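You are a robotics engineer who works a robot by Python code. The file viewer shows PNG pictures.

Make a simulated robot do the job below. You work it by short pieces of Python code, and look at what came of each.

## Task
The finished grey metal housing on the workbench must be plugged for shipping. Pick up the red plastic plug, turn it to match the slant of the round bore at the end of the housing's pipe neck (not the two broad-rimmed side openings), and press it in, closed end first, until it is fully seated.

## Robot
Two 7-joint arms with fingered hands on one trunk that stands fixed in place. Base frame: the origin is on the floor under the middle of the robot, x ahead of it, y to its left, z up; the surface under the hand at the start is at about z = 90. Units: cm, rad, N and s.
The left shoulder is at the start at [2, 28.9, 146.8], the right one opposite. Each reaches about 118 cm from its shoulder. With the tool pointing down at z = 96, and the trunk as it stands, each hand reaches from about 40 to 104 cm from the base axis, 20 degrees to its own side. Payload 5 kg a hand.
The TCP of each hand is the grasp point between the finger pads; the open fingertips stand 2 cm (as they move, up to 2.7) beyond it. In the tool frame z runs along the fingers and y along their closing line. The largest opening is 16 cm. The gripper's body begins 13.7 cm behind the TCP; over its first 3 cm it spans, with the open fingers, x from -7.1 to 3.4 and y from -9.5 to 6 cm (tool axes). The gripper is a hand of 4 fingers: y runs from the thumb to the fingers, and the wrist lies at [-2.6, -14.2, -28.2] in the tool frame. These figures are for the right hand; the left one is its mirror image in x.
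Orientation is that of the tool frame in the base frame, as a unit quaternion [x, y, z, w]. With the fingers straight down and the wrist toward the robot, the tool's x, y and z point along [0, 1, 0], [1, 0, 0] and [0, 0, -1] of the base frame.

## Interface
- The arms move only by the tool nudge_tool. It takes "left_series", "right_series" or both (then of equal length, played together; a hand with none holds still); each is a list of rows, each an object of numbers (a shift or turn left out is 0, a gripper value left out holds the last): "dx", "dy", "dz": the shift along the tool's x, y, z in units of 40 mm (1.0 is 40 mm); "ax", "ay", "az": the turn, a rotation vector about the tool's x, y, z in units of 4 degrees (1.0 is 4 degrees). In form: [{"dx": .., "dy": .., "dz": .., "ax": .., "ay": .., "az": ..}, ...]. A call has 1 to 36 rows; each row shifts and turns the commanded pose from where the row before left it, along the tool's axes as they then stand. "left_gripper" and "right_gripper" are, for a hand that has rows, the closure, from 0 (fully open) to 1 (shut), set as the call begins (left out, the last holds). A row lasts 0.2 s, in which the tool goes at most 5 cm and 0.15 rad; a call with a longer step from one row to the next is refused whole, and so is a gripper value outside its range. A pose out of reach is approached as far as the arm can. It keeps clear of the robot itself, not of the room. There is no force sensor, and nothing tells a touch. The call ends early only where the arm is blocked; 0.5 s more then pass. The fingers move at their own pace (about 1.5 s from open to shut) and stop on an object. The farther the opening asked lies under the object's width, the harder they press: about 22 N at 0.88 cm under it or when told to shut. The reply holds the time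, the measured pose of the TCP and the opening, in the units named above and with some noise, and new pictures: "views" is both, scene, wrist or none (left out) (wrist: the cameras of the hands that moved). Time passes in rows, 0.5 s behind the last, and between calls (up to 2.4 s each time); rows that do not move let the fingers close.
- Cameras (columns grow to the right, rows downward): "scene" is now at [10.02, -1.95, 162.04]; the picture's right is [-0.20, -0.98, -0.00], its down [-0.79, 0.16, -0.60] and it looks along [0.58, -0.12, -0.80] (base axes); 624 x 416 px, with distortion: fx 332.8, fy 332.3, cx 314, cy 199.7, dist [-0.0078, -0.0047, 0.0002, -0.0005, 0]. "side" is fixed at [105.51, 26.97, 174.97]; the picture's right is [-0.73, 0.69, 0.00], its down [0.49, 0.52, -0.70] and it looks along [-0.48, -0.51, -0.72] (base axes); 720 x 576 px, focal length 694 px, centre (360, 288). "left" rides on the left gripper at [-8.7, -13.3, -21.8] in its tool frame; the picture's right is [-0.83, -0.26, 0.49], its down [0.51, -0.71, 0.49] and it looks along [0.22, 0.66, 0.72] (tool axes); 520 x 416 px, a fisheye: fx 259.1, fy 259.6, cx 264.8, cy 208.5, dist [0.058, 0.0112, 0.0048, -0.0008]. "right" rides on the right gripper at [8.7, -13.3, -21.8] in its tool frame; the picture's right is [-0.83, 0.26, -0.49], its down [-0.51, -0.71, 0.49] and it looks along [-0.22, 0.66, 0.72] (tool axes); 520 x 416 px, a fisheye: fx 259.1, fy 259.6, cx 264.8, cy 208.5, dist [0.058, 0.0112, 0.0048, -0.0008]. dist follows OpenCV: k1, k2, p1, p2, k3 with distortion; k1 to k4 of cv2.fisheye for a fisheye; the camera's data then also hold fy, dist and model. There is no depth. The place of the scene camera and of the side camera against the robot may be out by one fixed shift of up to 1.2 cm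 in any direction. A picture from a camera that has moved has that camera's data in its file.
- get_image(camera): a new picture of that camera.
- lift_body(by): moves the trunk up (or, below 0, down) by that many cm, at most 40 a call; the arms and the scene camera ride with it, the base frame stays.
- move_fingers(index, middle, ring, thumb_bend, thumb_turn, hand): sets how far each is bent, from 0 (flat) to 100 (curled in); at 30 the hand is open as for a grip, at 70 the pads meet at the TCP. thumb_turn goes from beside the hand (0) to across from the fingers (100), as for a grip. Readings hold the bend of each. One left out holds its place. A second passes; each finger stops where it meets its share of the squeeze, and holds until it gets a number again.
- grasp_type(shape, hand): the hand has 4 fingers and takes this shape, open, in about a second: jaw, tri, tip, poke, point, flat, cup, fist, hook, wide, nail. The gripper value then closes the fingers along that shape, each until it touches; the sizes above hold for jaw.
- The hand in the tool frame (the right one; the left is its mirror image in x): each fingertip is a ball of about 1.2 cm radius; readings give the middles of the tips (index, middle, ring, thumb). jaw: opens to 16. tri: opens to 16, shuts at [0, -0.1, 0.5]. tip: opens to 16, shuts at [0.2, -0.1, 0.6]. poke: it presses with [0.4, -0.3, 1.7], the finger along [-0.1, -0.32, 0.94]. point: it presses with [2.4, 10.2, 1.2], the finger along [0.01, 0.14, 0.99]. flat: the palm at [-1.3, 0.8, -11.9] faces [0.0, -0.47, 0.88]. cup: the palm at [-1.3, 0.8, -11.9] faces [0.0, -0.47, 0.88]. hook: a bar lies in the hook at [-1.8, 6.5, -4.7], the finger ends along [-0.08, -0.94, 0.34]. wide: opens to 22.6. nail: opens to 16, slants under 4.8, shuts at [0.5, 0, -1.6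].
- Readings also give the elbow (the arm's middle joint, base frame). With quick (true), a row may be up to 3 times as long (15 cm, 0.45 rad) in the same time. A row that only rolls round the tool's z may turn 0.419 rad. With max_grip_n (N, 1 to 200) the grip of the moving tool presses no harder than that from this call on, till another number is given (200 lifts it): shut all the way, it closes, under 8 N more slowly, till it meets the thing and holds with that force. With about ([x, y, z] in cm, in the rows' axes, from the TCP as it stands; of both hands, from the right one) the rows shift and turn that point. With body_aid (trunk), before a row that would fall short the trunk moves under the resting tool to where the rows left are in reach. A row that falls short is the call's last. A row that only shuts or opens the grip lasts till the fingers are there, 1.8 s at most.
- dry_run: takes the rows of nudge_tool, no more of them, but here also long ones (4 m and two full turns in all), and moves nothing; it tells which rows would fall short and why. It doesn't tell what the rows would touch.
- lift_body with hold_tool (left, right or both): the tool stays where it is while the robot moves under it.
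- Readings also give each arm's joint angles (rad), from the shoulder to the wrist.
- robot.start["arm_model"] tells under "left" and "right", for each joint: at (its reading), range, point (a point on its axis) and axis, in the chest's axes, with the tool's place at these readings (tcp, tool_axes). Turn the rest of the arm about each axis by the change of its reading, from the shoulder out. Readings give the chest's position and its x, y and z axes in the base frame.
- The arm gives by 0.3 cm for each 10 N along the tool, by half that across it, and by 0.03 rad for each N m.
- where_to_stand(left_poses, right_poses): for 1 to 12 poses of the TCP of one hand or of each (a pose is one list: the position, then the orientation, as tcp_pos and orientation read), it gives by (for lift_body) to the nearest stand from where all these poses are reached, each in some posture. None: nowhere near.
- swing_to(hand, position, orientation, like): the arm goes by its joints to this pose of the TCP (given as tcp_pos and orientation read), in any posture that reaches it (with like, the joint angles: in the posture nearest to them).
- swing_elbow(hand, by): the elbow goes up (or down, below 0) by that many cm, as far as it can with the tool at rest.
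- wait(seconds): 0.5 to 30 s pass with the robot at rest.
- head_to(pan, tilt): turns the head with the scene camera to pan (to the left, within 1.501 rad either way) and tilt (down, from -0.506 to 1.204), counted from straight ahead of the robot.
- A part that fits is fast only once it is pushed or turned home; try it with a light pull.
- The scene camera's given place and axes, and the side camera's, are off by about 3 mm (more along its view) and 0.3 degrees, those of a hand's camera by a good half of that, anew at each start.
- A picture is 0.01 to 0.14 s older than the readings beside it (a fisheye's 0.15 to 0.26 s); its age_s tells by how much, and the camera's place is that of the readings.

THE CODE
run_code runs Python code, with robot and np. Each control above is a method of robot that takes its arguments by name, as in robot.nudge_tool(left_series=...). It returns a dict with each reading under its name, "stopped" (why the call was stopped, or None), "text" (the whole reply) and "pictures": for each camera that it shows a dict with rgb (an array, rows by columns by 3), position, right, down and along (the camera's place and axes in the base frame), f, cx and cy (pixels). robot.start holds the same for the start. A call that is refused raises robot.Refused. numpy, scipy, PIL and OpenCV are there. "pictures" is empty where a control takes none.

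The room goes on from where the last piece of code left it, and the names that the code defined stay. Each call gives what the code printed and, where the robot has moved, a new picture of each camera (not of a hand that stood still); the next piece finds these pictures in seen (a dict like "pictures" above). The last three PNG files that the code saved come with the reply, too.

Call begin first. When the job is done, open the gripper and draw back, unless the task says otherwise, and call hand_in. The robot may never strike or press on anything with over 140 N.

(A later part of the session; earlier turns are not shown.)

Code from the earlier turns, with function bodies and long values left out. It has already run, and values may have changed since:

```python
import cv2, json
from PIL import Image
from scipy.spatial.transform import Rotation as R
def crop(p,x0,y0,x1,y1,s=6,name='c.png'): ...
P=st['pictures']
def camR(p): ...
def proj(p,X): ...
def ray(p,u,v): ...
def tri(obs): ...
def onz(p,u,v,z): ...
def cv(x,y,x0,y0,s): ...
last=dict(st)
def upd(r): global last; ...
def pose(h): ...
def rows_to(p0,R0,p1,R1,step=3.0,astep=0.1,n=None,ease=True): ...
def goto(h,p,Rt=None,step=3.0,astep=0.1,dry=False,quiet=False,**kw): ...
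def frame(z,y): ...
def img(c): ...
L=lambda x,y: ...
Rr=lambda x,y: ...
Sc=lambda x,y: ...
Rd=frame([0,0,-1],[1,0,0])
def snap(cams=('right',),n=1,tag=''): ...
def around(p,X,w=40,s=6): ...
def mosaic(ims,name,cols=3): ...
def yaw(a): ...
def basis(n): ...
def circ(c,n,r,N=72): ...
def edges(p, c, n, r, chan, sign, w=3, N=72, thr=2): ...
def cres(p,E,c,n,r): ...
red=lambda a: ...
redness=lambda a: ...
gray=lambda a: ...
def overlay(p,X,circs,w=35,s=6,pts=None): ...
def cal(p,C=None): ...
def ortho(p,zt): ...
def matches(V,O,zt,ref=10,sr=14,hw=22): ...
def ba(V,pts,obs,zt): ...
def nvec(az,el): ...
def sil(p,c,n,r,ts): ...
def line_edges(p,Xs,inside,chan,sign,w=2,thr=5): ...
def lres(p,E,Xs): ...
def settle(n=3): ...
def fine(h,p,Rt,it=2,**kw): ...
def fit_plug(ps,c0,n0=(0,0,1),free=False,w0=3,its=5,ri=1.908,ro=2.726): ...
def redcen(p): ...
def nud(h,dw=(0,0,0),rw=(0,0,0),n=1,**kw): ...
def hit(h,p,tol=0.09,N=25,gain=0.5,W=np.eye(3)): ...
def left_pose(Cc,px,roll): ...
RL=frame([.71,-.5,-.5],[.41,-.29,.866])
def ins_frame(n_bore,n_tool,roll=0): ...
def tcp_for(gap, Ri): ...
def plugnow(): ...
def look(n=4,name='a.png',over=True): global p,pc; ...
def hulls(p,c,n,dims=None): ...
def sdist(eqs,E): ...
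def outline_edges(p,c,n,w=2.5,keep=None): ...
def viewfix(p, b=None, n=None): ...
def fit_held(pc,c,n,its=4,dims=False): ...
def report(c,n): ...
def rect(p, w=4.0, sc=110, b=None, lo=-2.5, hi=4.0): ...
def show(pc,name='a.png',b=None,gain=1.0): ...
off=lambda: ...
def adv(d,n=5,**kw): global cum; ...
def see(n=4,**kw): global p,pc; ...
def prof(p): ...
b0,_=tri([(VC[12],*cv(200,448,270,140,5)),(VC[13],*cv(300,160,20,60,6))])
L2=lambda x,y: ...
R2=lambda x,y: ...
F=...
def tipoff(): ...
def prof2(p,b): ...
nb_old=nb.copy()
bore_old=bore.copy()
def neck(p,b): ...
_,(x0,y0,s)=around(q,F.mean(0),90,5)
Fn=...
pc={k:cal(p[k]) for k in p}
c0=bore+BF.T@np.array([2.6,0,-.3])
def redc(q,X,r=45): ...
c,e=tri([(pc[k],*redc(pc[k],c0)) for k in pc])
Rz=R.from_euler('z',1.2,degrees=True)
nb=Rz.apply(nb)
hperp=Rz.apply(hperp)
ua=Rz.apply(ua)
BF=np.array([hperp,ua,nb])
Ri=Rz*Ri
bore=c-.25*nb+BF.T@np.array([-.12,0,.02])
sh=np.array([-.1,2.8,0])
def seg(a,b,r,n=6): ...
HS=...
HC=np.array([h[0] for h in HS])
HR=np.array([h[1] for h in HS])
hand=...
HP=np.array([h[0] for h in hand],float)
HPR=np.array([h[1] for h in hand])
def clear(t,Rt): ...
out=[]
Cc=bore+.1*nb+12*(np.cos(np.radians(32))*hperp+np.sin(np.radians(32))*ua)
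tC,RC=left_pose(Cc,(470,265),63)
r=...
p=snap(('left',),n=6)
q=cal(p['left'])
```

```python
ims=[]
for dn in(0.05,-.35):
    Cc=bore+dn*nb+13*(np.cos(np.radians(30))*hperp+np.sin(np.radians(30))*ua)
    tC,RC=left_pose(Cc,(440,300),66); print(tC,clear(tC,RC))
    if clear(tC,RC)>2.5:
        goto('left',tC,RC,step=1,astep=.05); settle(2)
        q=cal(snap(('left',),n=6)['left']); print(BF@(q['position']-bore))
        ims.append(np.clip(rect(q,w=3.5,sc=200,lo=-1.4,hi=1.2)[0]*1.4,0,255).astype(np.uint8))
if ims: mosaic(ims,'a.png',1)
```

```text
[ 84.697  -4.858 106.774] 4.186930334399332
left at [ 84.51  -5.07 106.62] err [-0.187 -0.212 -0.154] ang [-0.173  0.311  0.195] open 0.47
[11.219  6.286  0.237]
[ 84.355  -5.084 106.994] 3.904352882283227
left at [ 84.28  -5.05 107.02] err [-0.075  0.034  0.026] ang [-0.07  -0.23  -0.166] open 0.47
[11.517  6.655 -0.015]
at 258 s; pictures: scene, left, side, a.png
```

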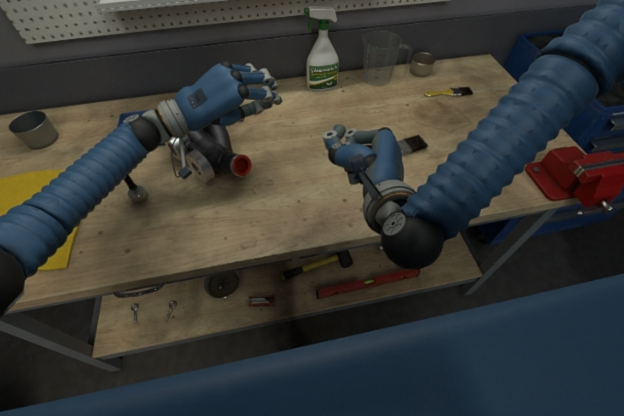

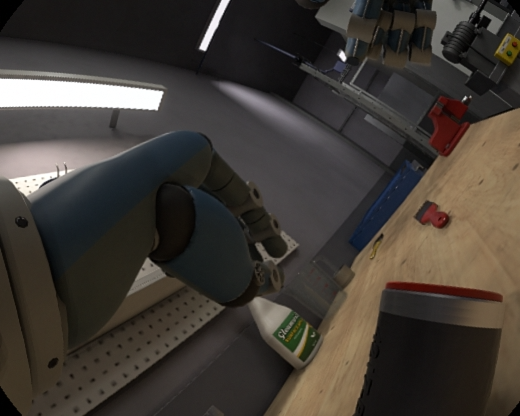

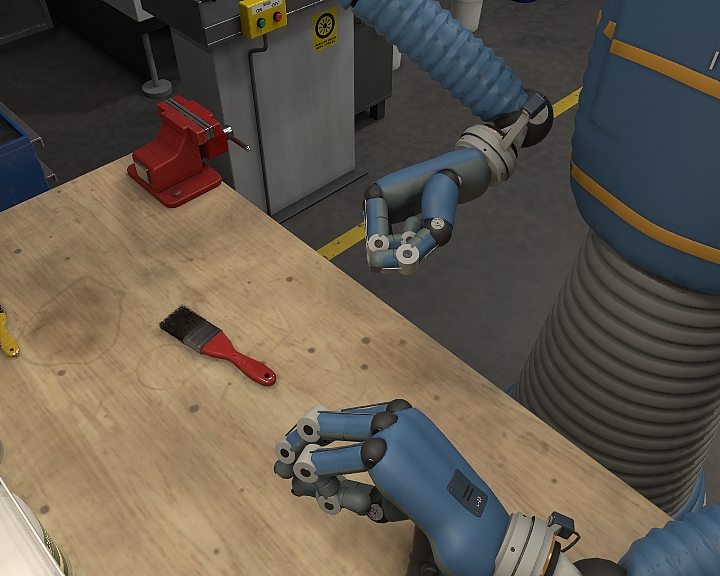

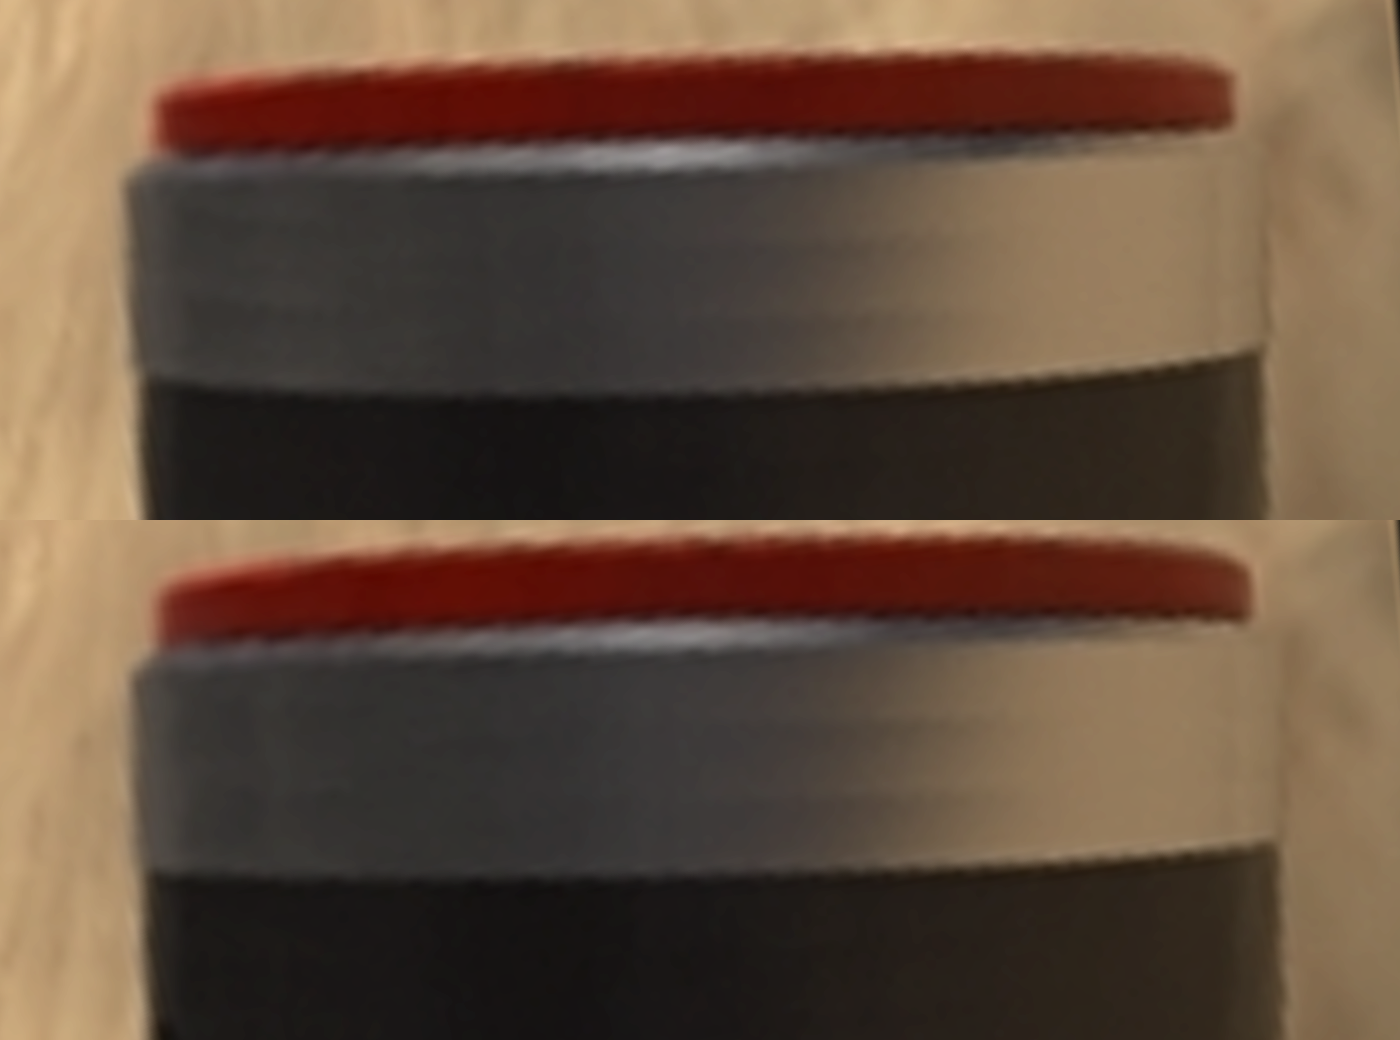

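```python
upd(robot.grasp_type(shape='poke',hand='right')); settle(3)
bore2=bore.copy()
goto('right',bore+10*nb-Ri.apply([.5,.15,.5]),Ri,step=2); settle(2)
p=snap(('left','right'),n=4); pc={k:cal(p[k]) for k in p}
c,n_,e=fit_plug([pc['right']],bore+.4*nb,nb,w0=3); print(BF@(c-bore),e)
o,d=ray(pc['right'],*proj(pc['right'],c)[0]); c=o+d*((bore+.4*nb-o)@nb)/(d@nb); print('on plane',BF@(c-bore)); print(tipoff())
Image.fromarray(overlay(pc['right'],bore,[circ(bore+.4*nb,nb,1.9,24),circ(bore+.4*nb,nb,2.72,24)],w=40,s=9)).save('b.png')
Image.fromarray(np.clip(rect(pc['left'],w=3.5,sc=200,lo=-1.4,hi=1.2)[0]*1.4,0,255).astype(np.uint8)).save('a.png')
```

```text
right at [ 64.28  -0.43 101.78] err [ 0.213  0.282 -0.049] ang [-0.057  0.007  0.019] open 0.0
[ 0.005  0.114 -0.064] 0.27616896898775134
on plane [0.189 0.233 0.4  ]
[0.01  0.032 9.611]
at 264 s; pictures: scene, right, side, b.png, a.png
```

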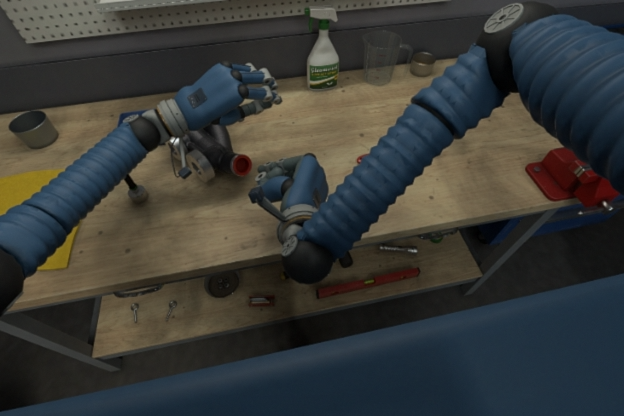

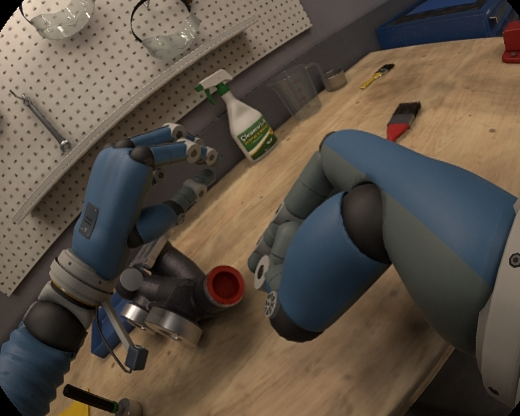

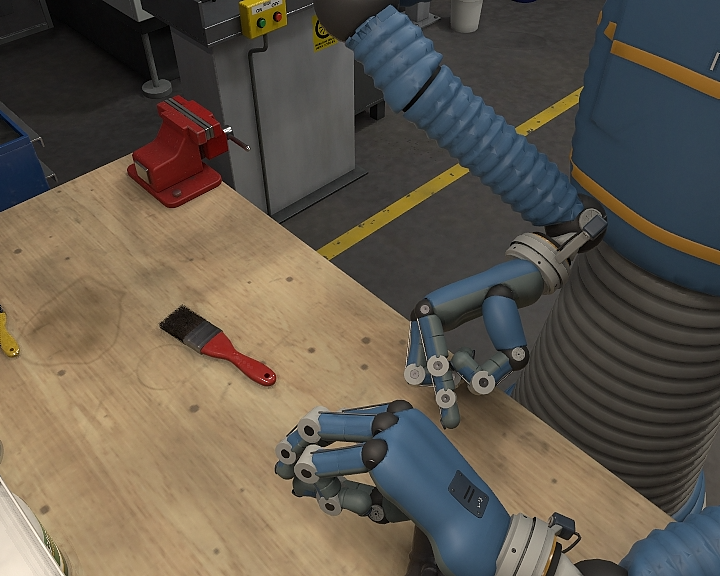

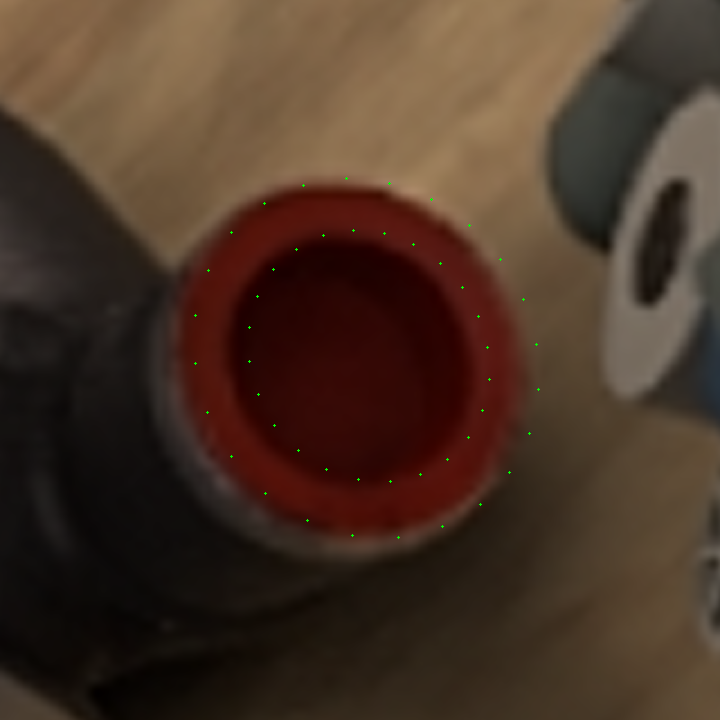

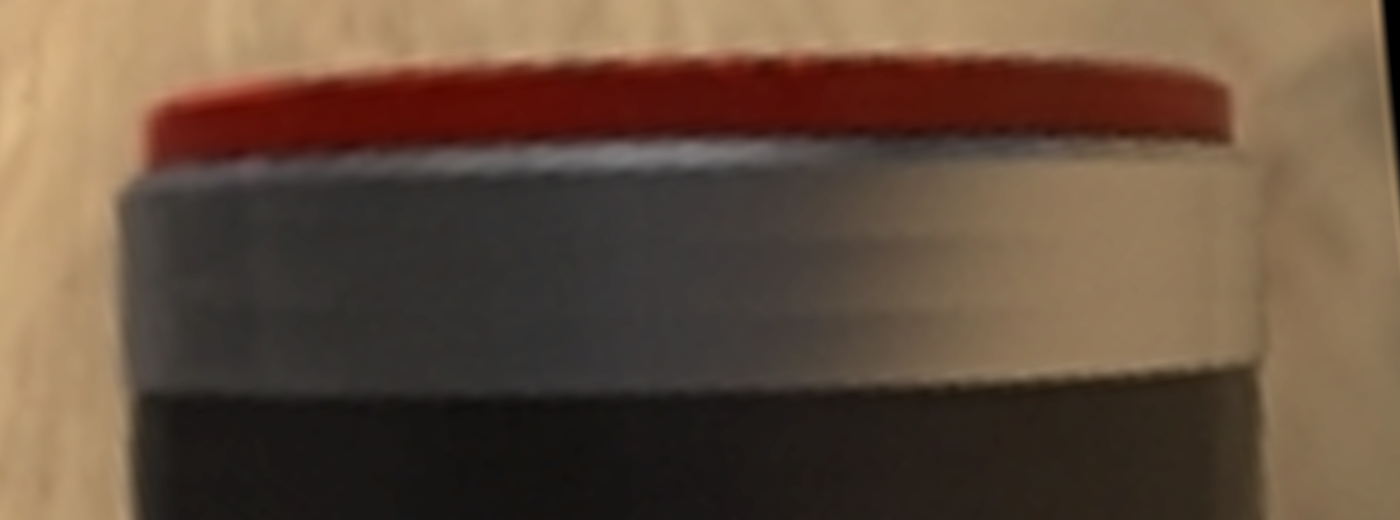

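```python
bore2=bore+BF.T@np.array([.1,.15,0])
good=pose('right')[0].copy(); cum=np.zeros(3)
def shot(): 
    q=cal(snap(('left',),n=3)['left']); return np.clip(rect(q,w=3.6,sc=110,lo=-1.2,hi=2.0)[0]*1.5,0,255).astype(np.uint8)
t=tipoff(); adv([-t[0],-t[1],2.5-t[2]],n=8); t=tipoff(); adv([-t[0]*.6,-t[1]*.6,0.0-t[2]],n=8); print(tipoff())
ims=[shot()]; y0=last['right_fingertips'][0][1]; tip0=tipoff()
for i in range(6):
    adv([.3,0,0],n=3); print('   tip',tipoff())
    if last['right_fingertips'][0][1]-y0>.3: break
ims.append(shot())
for i in range(3):
    adv([0,0,.25],n=3); print('   tip',tipoff()); ims.append(shot())
adv([-.8,0,.3],n=3); adv([0,0,5],n=5); ims.append(shot())
mosaic(ims,'a.png',2)
```

```text
cmd [ 0.09  0.12 -7.11] meas [ 0.16  0.15 -7.18] ang [ 0.1 -0.1  0. ] 0.0 [[0.44, 0.2, 0.57], [-1.61, -0.58, -7.41], [-4.5, -1.09, -8.57], [1.06, -0.45, -6.49]]
cmd [ 0.05  0.1  -9.55] meas [ 0.01  0.11 -9.55] ang [ 0.1 -0.1  0. ] 0.0 [[0.44, 0.2, 0.57], [-1.61, -0.58, -7.41], [-4.5, -1.09, -8.57], [1.06, -0.45, -6.49]]
[-0.086 -0.01   0.064]
cmd [ 0.35  0.1  -9.55] meas [ 0.33  0.05 -9.52] ang [ 0.1 -0.1  0. ] 0.0 [[0.44, 0.2, 0.57], [-1.61, -0.58, -7.41], [-4.5, -1.09, -8.57], [1.06, -0.45, -6.49]]
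   tip [ 0.236 -0.068  0.089]
cmd [ 0.65  0.1  -9.55] meas [ 0.8   0.1  -9.62] ang [ 0.  -0.1  0.1] 0.0 [[0.44, 0.2, 0.57], [-1.61, -0.58, -7.41], [-4.5, -1.09, -8.57], [1.06, -0.45, -6.49]]
   tip [ 0.709 -0.016 -0.012]
cmd [ 0.95  0.1  -9.55] meas [ 1.01 -0.02 -9.56] ang [ 0.  -0.1  0.1] 0.0 [[0.51, 0.26, 0.46], [-1.61, -0.58, -7.41], [-4.5, -1.09, -8.57], [1.06, -0.45, -6.49]]
   tip [ 0.858 -0.071  0.163]
cmd [ 1.25  0.1  -9.55] meas [ 1.11  0.09 -9.35] ang [-0.   0.1 -0.1] 0.0 [[0.51, 0.26, 0.46], [-1.61, -0.58, -7.41], [-4.5, -1.09, -8.57], [1.06, -0.45, -6.49]]
   tip [0.954 0.041 0.368]
cmd [ 1.55  0.1  -9.55] meas [ 1.48  0.18 -9.32] ang [ 0.1 -0.  -0.2] 0.0 [[0.54, 0.1, 0.5], [-1.61, -0.58, -7.41], [-4.5, -1.09, -8.57], [1.06, -0.45, -6.49]]
   tip [1.49  0.165 0.363]
cmd [ 1.85  0.1  -9.55] meas [ 1.88  0.07 -9.34] ang [ 0.1 -0.  -0.1] 0.0 [[0.42, 0.14, 0.52], [-1.61, -0.58, -7.41], [-4.5, -1.09, -8.57], [1.06, -0.59, -6.37]]
   tip [ 1.847 -0.067  0.32 ]
cmd [ 1.85  0.1  -9.3 ] meas [ 1.93  0.07 -9.21] ang [ 0.1 -0.  -0.1] 0.0 [[0.51, 0.15, 0.56], [-1.61, -0.58, -7.41], [-4.5, -1.09, -8.57], [1.08, -0.5, -6.51]]
   tip [1.891 0.019 0.415]
cmd [ 1.85  0.1  -9.05] meas [ 1.88  0.1  -9.08] ang [ 0.1 -0.  -0.1] 0.0 [[0.57, 0.13, 0.47], [-1.61, -0.58, -7.41], [-4.5, -1.09, -8.57], [1.08, -0.5, -6.51]]
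   tip [1.858 0.114 0.635]
cmd [ 1.85  0.1  -8.8 ] meas [ 2.01  0.14 -8.7 ] ang [ 0.1 -0.  -0.1] 0.0 [[0.57, 0.13, 0.47], [-1.61, -0.58, -7.41], [-4.5, -1.09, -8.57], [1.08, -0.5, -6.51]]
   tip [1.989 0.155 1.01 ]
cmd [ 1.05  0.1  -8.5 ] meas [ 1.28  0.12 -8.57] ang [ 0.2 -0.2 -0. ] 0.0 [[0.57, 0.13, 0.47], [-1.61, -0.58, -7.41], [-4.5, -1.09, -8.57], [1.08, -0.5, -6.51]]
cmd [ 1.05  0.1  -3.5 ] meas [ 1.02  0.09 -3.41] ang [-0.   0.2 -0.4] 0.0 [[0.57, 0.13, 0.47], [-1.61, -0.58, -7.41], [-4.5, -1.09, -8.57], [1.08, -0.5, -6.51]]
at 287 s; pictures: scene, right, side, a.png
```

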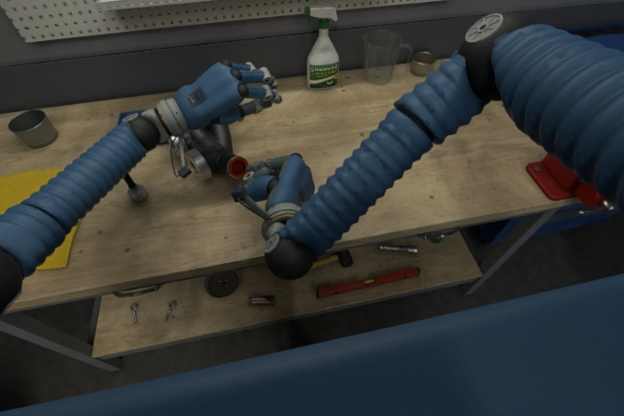

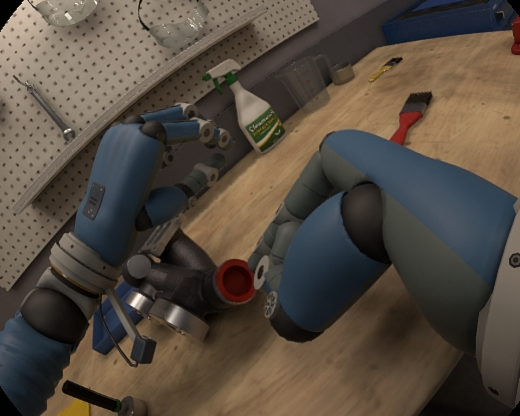

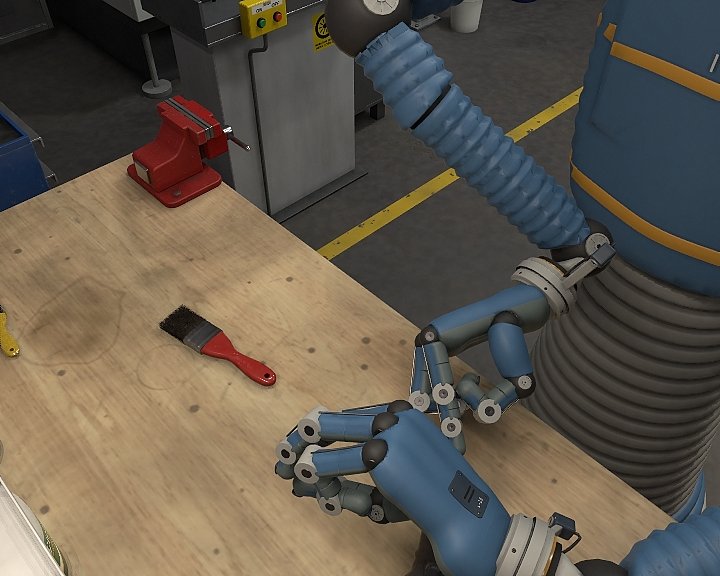

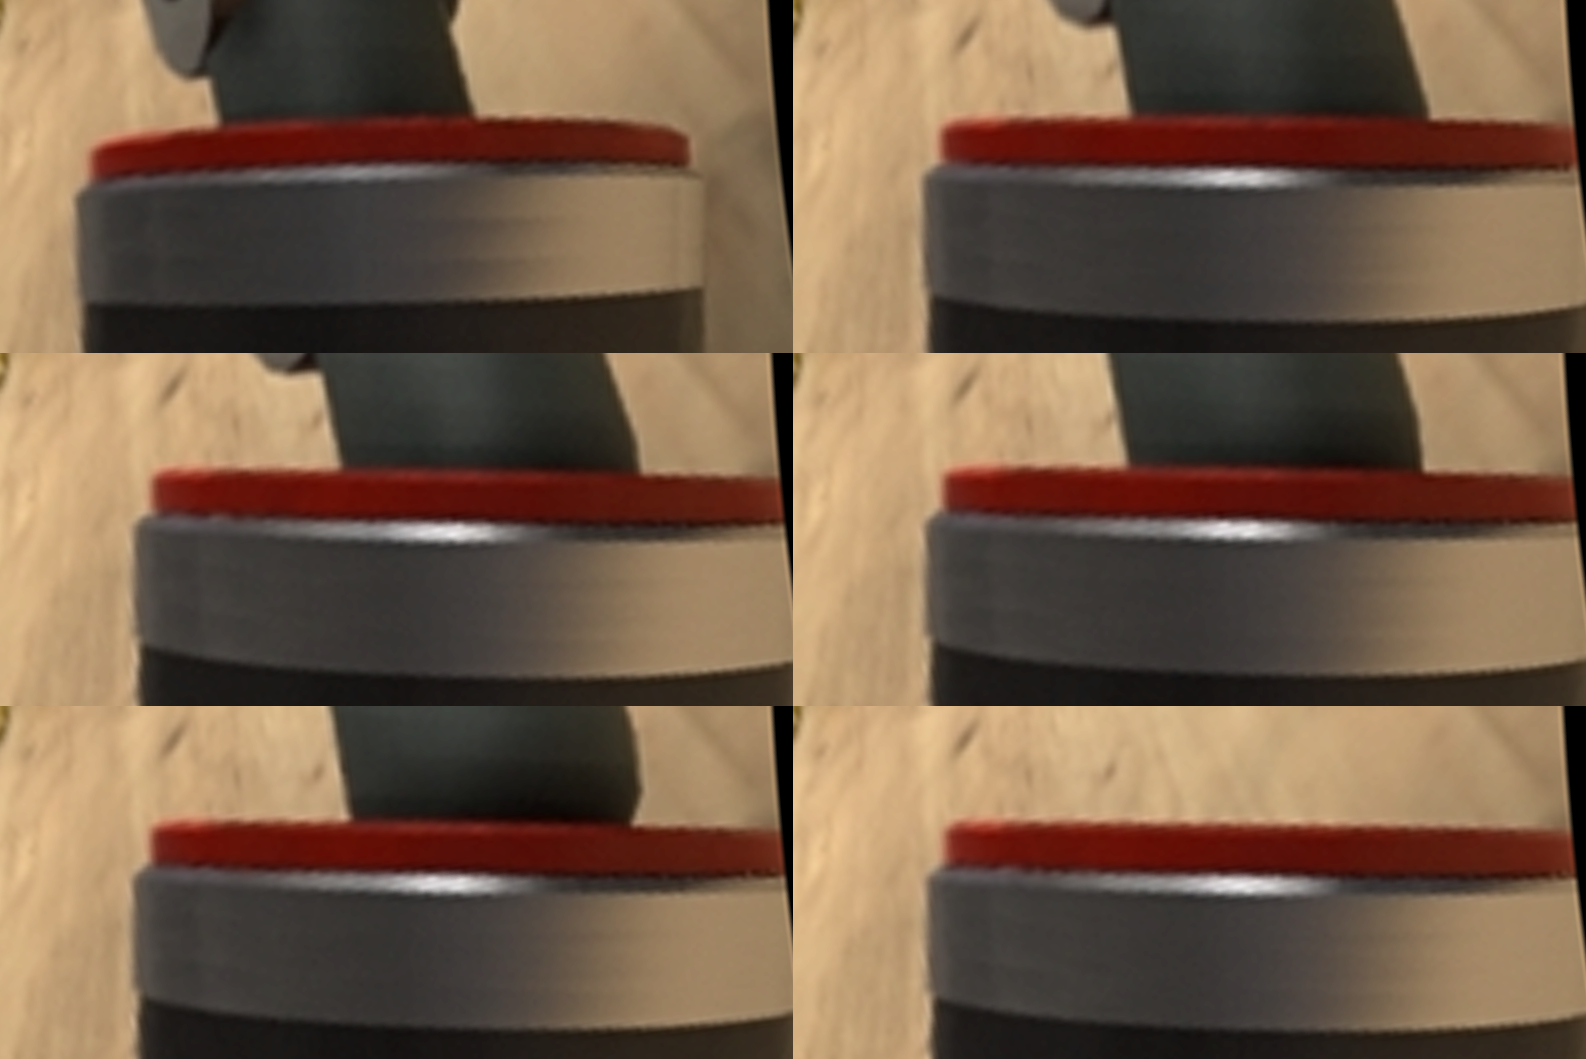

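```python
goto('right',[62,-14,106],Ri)
tp,tR=pose('left'); goto('left',tp+[0,1,10],tR,step=1.5)
goto('left',[76,28,116],yaw(-40)); settle(2)
p=snap(('side','left','right'),n=4); pc={k:cal(p[k]) for k in p}
c0=bore+1.1*hperp
c,e=tri([(pc[k],*redc(pc[k],c0)) for k in pc]); print(c,e,'shift',c-.25*nb-bore_old)
im,info=around(pc['left'],[82,17,95],90,6); Image.fromarray(im).save('a.png'); print(info)
im,info2=around(pc['right'],[80,15,95],70,7); Image.fromarray(im).save('b.png'); print(info2)
```

```text
right at [ 61.91 -14.05 105.98] err [-0.09 -0.05 -0.02] ang [-0.169 -0.08  -0.005] open 0.0
left at [ 84.37  -3.83 116.99] err [0.1  0.08 0.02] ang [ 0.15  -0.021  0.036] open 0.49
left at [ 76.03  27.76 115.79] err [ 0.03 -0.24 -0.21] ang [-0.215 -0.353 -0.158] open 0.49
[70.867  5.52  97.483] [0.07, 0.02, 0.06] shift [-1.012  4.117 -0.083]
(232, 150, 6)
(69, 289, 7)
at 296 s; pictures: scene, right, left, side, a.png, b.png
```

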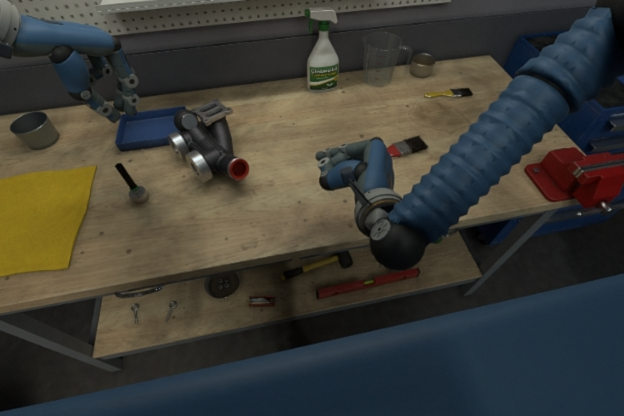

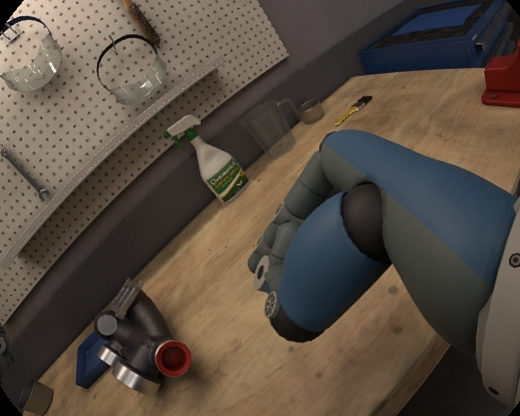

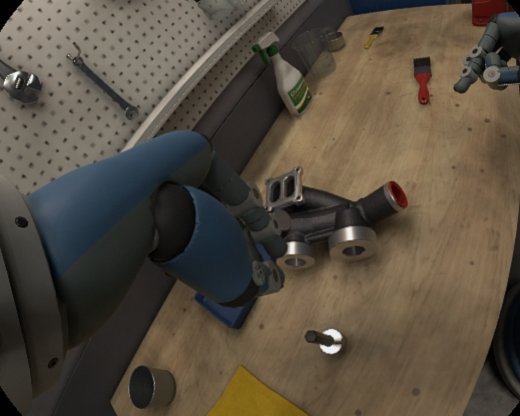

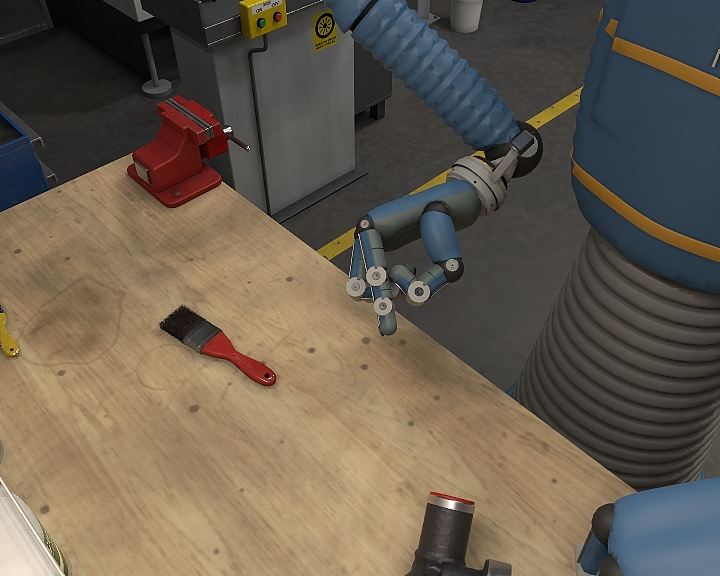

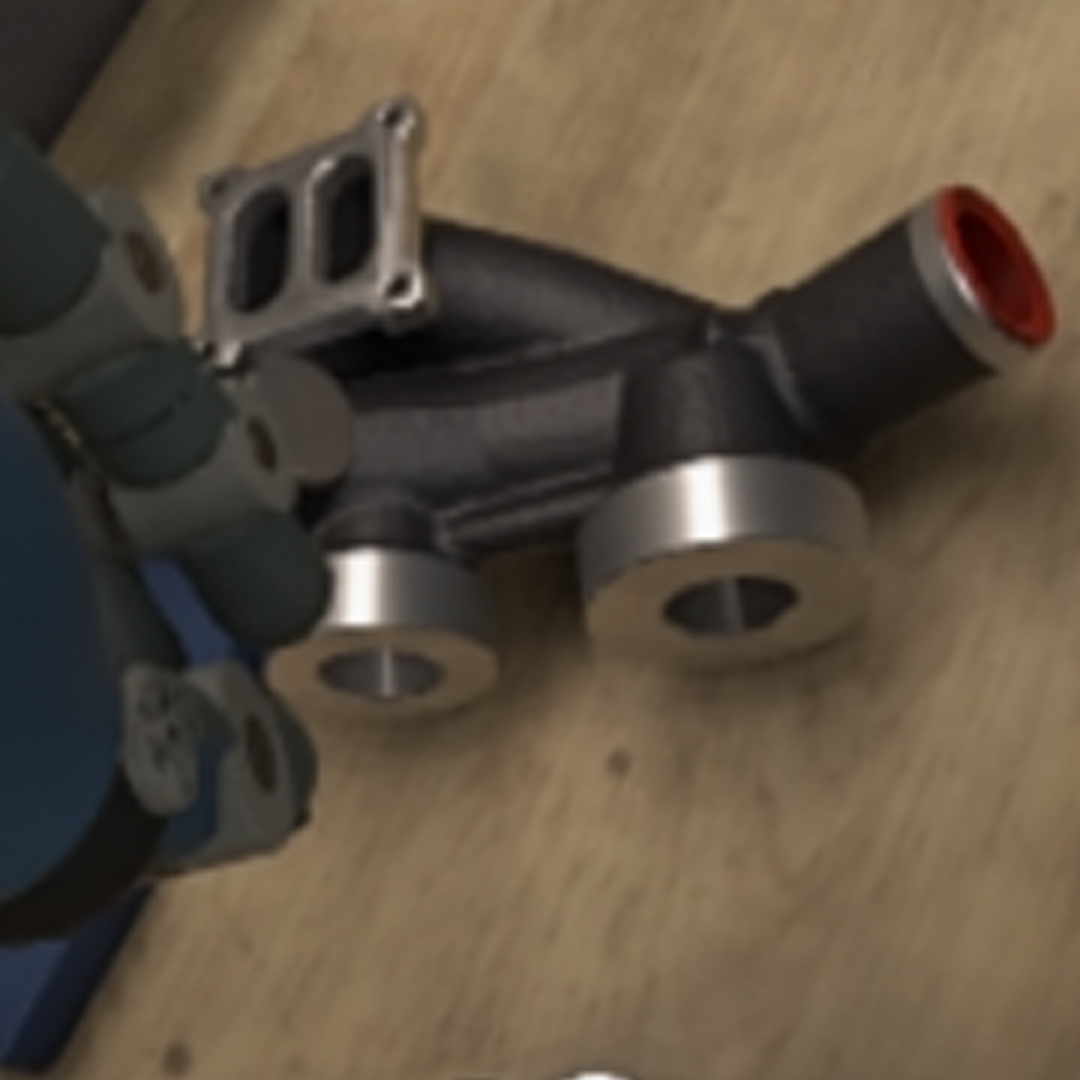

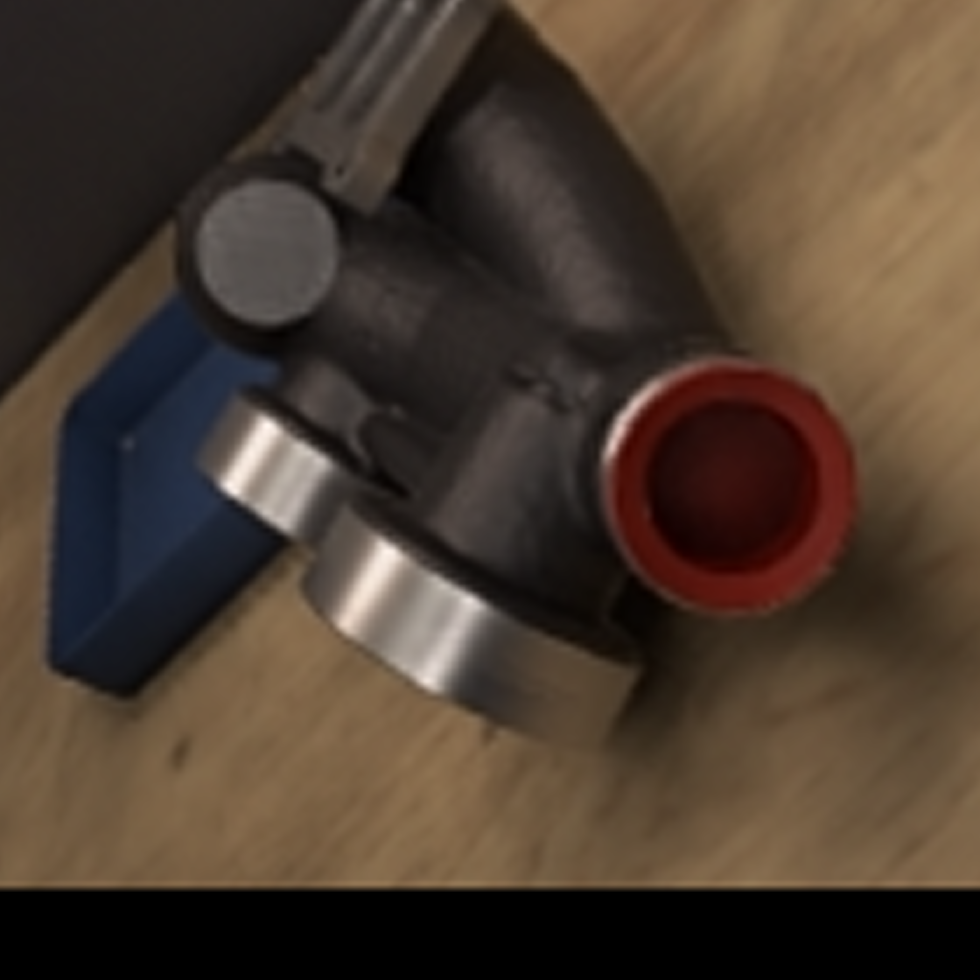

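```python
q=pc['left']; Lq=lambda x,y:cv(x,y,*info)
for nm,uv,z in(('f0',(400,288),F[0,2]),('f1',(395,118),F[1,2]),('f2',(218,188),F[2,2])):
    print(nm,onz(q,*Lq(*uv),z)-F[int(nm[1])])
# top of the flanges' outer faces: match with the right camera
for nm,a,b_ in(('bigtop',(720,540),(345,620)),('smalltop',(380,625),(215,485))):
    print(nm,tri([(q,*Lq(*a)),(pc['right'],*cv(*b_,*info2))]))
print('big bottom',onz(q,*Lq(735,668),90),'small bottom',onz(q,*Lq(388,718),90))
for z in(94,95,96): print(z,'big c',onz(q,*Lq(730,606),z),'small c',onz(q,*Lq(383,672),z))
print('standing tool',tri([(q,312,337),(cal(P['scene']),118,166)]))
```

```text
f0 [-0.142  2.073  0.   ]
f1 [-0.952  1.923  0.   ]
f2 [-0.567  1.386  0.   ]
bigtop (array([74.967, 16.664, 99.209]), [0.05, 0.05])
smalltop (array([83.706, 22.073, 98.974]), [0.14, 0.14])
big bottom [76.214 17.513 90.   ] small bottom [86.879 23.384 90.   ]
94 big c [75.826 16.774 94.   ] small c [85.608 22.6   94.   ]
95 big c [75.474 17.068 95.   ] small c [85.033 22.761 95.   ]
96 big c [75.121 17.362 96.   ] small c [84.457 22.922 96.   ]
standing tool (array([ 72.376,  32.894, 103.211]), [0.22, 0.22])
at 296 s; pictures: none, as the robot has not moved
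```

```python
RP=yaw(22)
goto('right',[60,-22,110],Ri)
r=goto('left',[74.4,21.6,110],RP,dry=True)
if 'every row' in r['text']:
    goto('left',[74.4,21.6,110],RP)
    r=goto('left',[74.4,21.6,97.8],RP,dry=True)
    if 'every row' in r['text']: goto('left',[74.4,21.6,97.8],RP,step=1.2)
settle(1)
p=snap(('left','scene'),n=3); pc={k:cal(p[k]) for k in p}
mosaic([around(pc['left'],[77,18,97],70,6)[0],around(pc['scene'],[77,18,97],70,6)[0]],'a.png')
```

```text
right at [ 60.09 -21.77 110.02] err [0.09 0.23 0.02] ang [ 0.234 -0.048  0.237] open 0.0
every row is in reach
left fingertips at the last pose, as now bent (base frame): [[76.1, 20.9, 109.4], [74.9, 23.8, 109.5], [71.5, 25.6, 118.8], [72.7, 21.2, 109.6]]
left at [ 74.27  21.86 109.95] err [-0.13  0.26 -0.05] ang [-0.095  0.064 -0.016] open 0.49
every row is in reach
left fingertips at the last pose, as now bent (base frame): [[76.2, 20.7, 97.2], [75.0, 23.6, 97.3], [71.6, 25.3, 106.6], [72.8, 21.0, 97.4]]
left at [74.4  21.49 98.22] err [ 0.   -0.11  0.42] ang [-0.19   0.128 -0.016] open 0.49
at 306 s; pictures: scene, right, left, side, a.png
```

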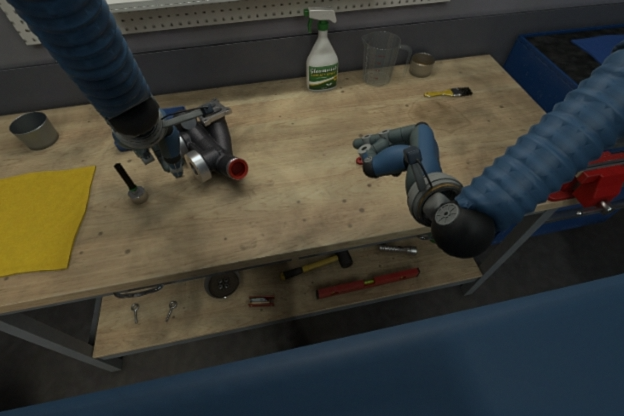

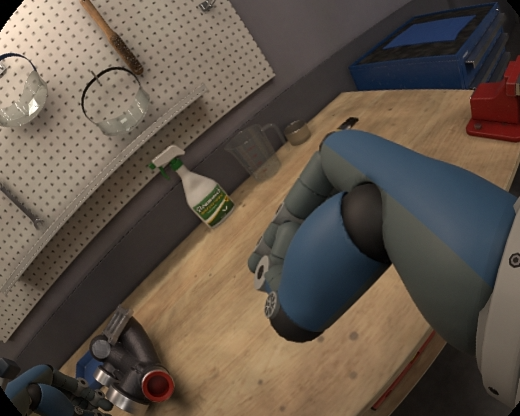

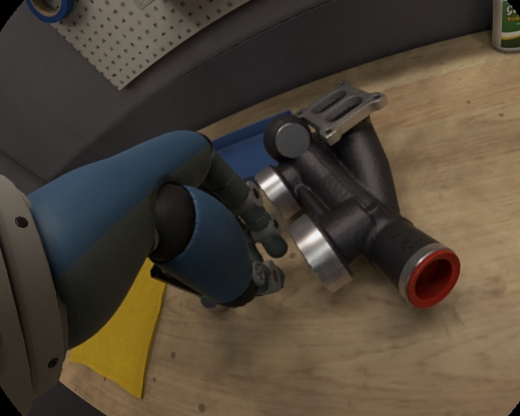

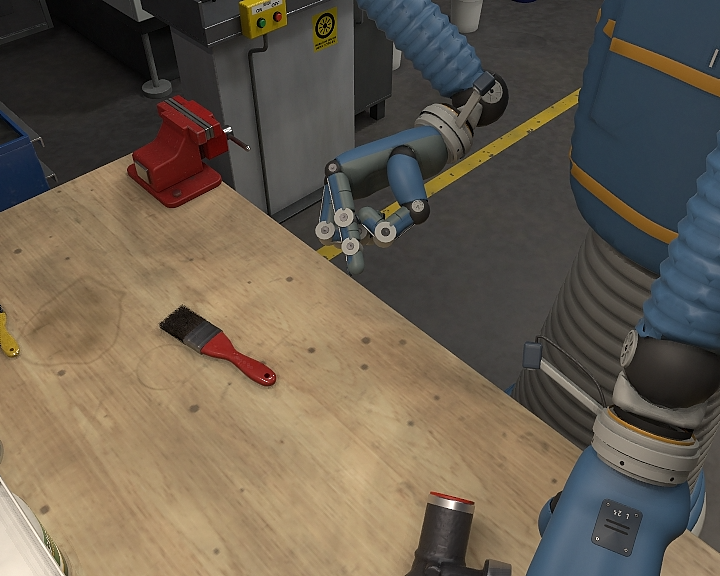

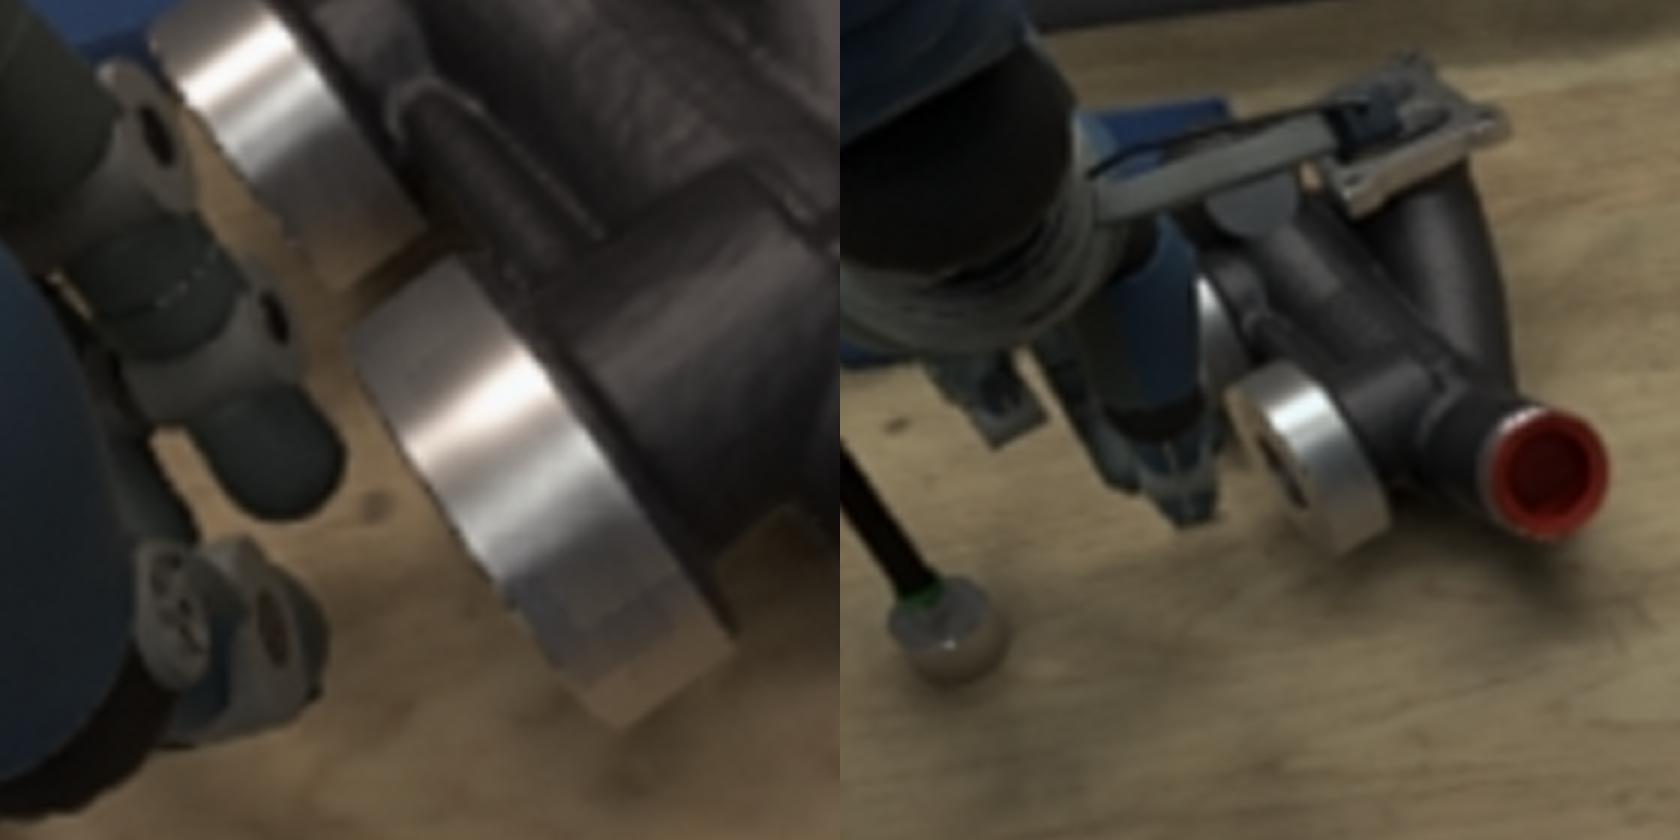

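```python
def neckshift():
    q=cal(snap(('side',),n=1)['side']); u,v=redc(q,bore_old+[0,2.5,0],r=55)
    return (onz(q,u,v,bore_old[2]+.11)-(bore_old+.23*nb_old))[:2].round(2)
print(neckshift())
nud('left',[0,0,-1.0],n=2)
dirp=np.array([.2,-.98,0])
for d in(1.5,.8,.8,.8,.6):
    nud('left',d*dirp,n=6); s_=neckshift(); print(pose('left')[0],last['left_fingertips'][0],s_)
    if s_[1]<.5: break
nud('left',-2*dirp,n=4); settle(1)
p=snap(('left',),n=3); q=cal(p['left']); print(neckshift())
im,info=around(q,F.mean(0),70,7); Image.fromarray(overlay(q,F.mean(0),[F,[b0]],70,7)).save('a.png')
```

```text
[-1.03  4.23]
[74.63 20.5  97.13] [-1.42, 1.37, 0.64] [-1.07  4.27]
[74.56 19.47 97.07] [-1.49, 1.33, 0.65] [-0.16  2.53]
[74.76 18.51 96.88] [-1.57, 1.53, 0.64] [0.52 1.44]
[74.79 18.24 97.11] [-1.52, 1.4, 0.63] [0.92 0.83]
[74.91 17.71 97.01] [-1.46, 1.49, 0.61] [1.47 0.08]
[ 1.6 -0.1]
at 316 s; pictures: scene, left, side, a.png
```

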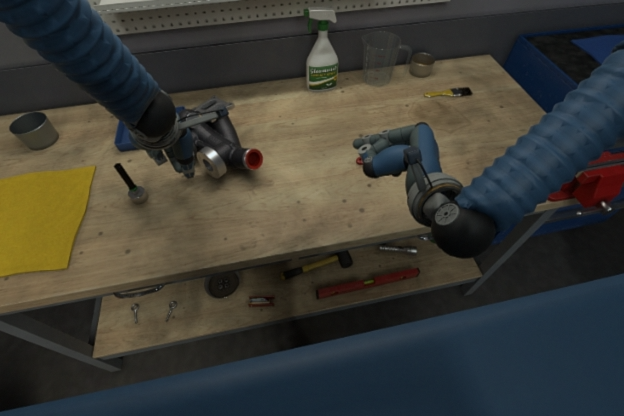

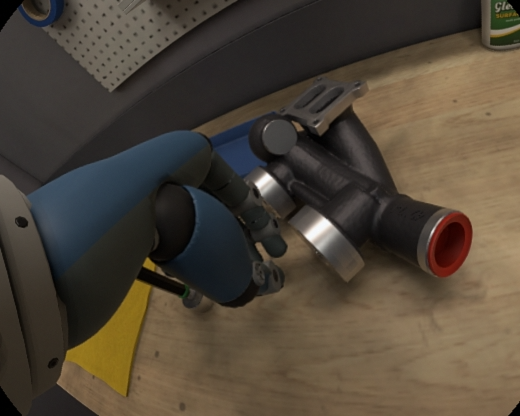

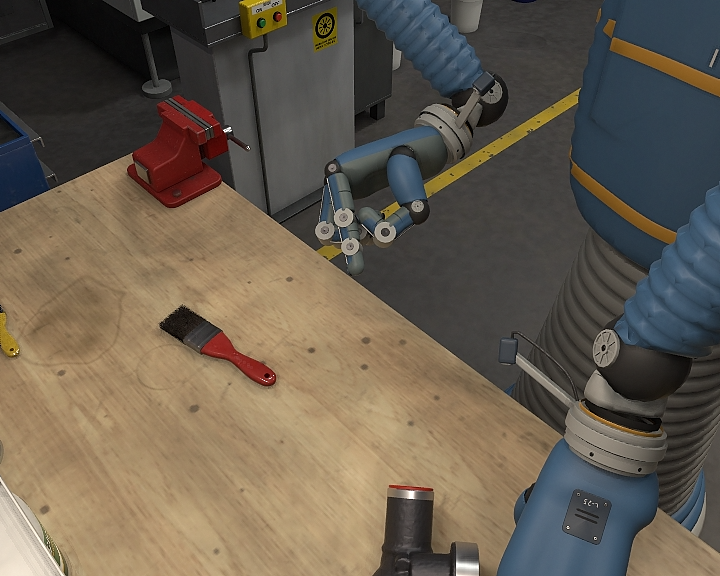

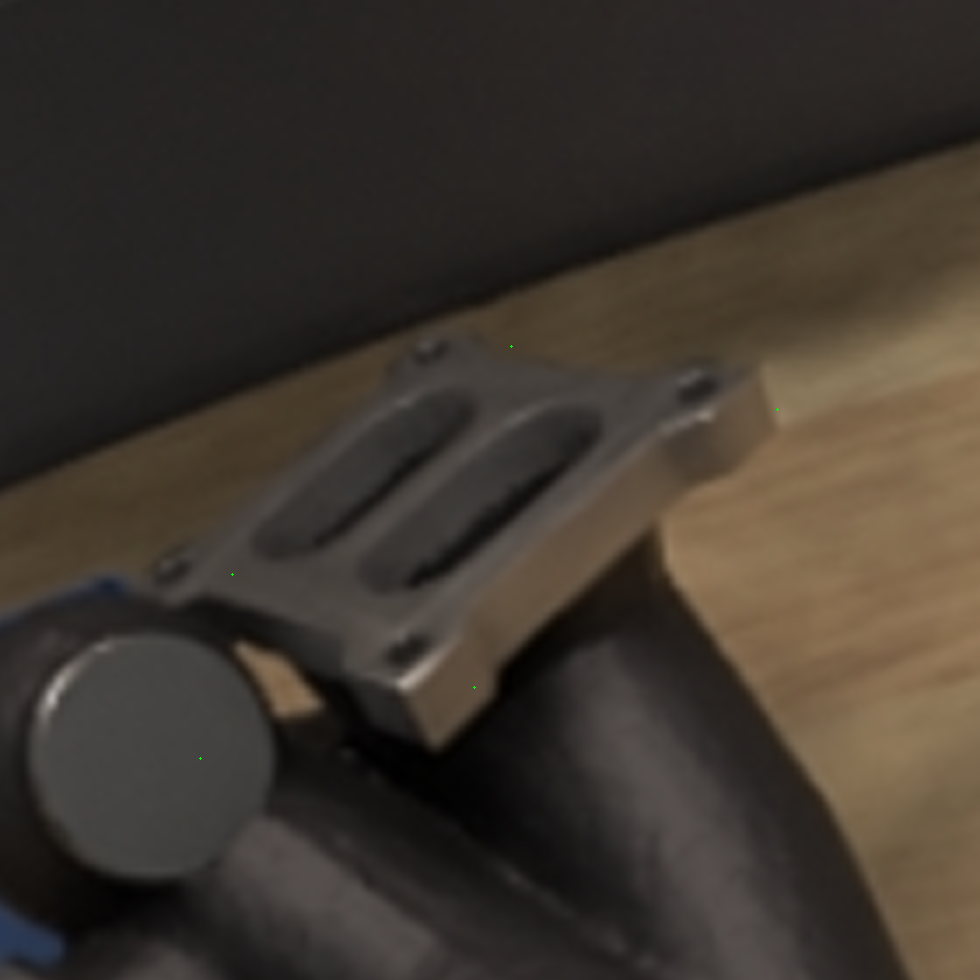

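```python
nud('left',[0,0,16],n=10)
goto('left',[64,26,122],Rd)
goto('right',[58,-32,120],Rd)
upd(robot.grasp_type(shape='jaw',hand='left')); upd(robot.grasp_type(shape='jaw',hand='right'))
upd(robot.nudge_tool(left_series=[{}]*5,right_series=[{}]*5,left_gripper=0,right_gripper=0)); upd(robot.wait(seconds=3))
print(last['left_tcp_pos'],last['left_opening'],last['right_tcp_pos'],last['right_opening'])
p=snap(('side','left','right','scene'),n=5); pc={k:cal(p[k]) for k in p}
c0=bore_old+[1.6,-.1,0]
c,e=tri([(pc[k],*redc(pc[k],c0)) for k in('side','left','right')]); print(c,e)
Rz=R.from_euler('z',4.5,degrees=True); nb=Rz.apply(nb_old); bf=c-.23*nb; print('neck shift',bf-bore_old)
print('flange over band edge (was 1.22 when seated):',prof2(pc['side'],bf))
Image.fromarray(rect(pc['side'],b=bf,lo=-2,hi=1.5)[0]).save('a.png')
mosaic([cv2.resize(q['rgb'][:290],None,fx=2,fy=2,interpolation=cv2.INTER_CUBIC) for q in(P['scene'],p['scene'])],'b.png',1)
```

```text
left at [ 63.86  26.09 121.62] err [-0.14  0.09 -0.38] ang [ 0.    -0.162  0.162] open 0.53
right at [ 57.96 -31.92 119.68] err [-0.04  0.08 -0.32] ang [ 0.    -0.162 -0.081] open 0.0
[64.04, 25.97, 121.48] 15.03 [57.86, -32.06, 119.68] 15.92
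[73.387  1.351 97.508] [0.07, 0.05, 0.11]
neck shift [ 1.481 -0.047 -0.049]
flange over band edge (was 1.22 when seated): [1.233, -0.99, 1.221, -1.04]
at 332 s; pictures: scene, right, left, side, a.png, b.png
```

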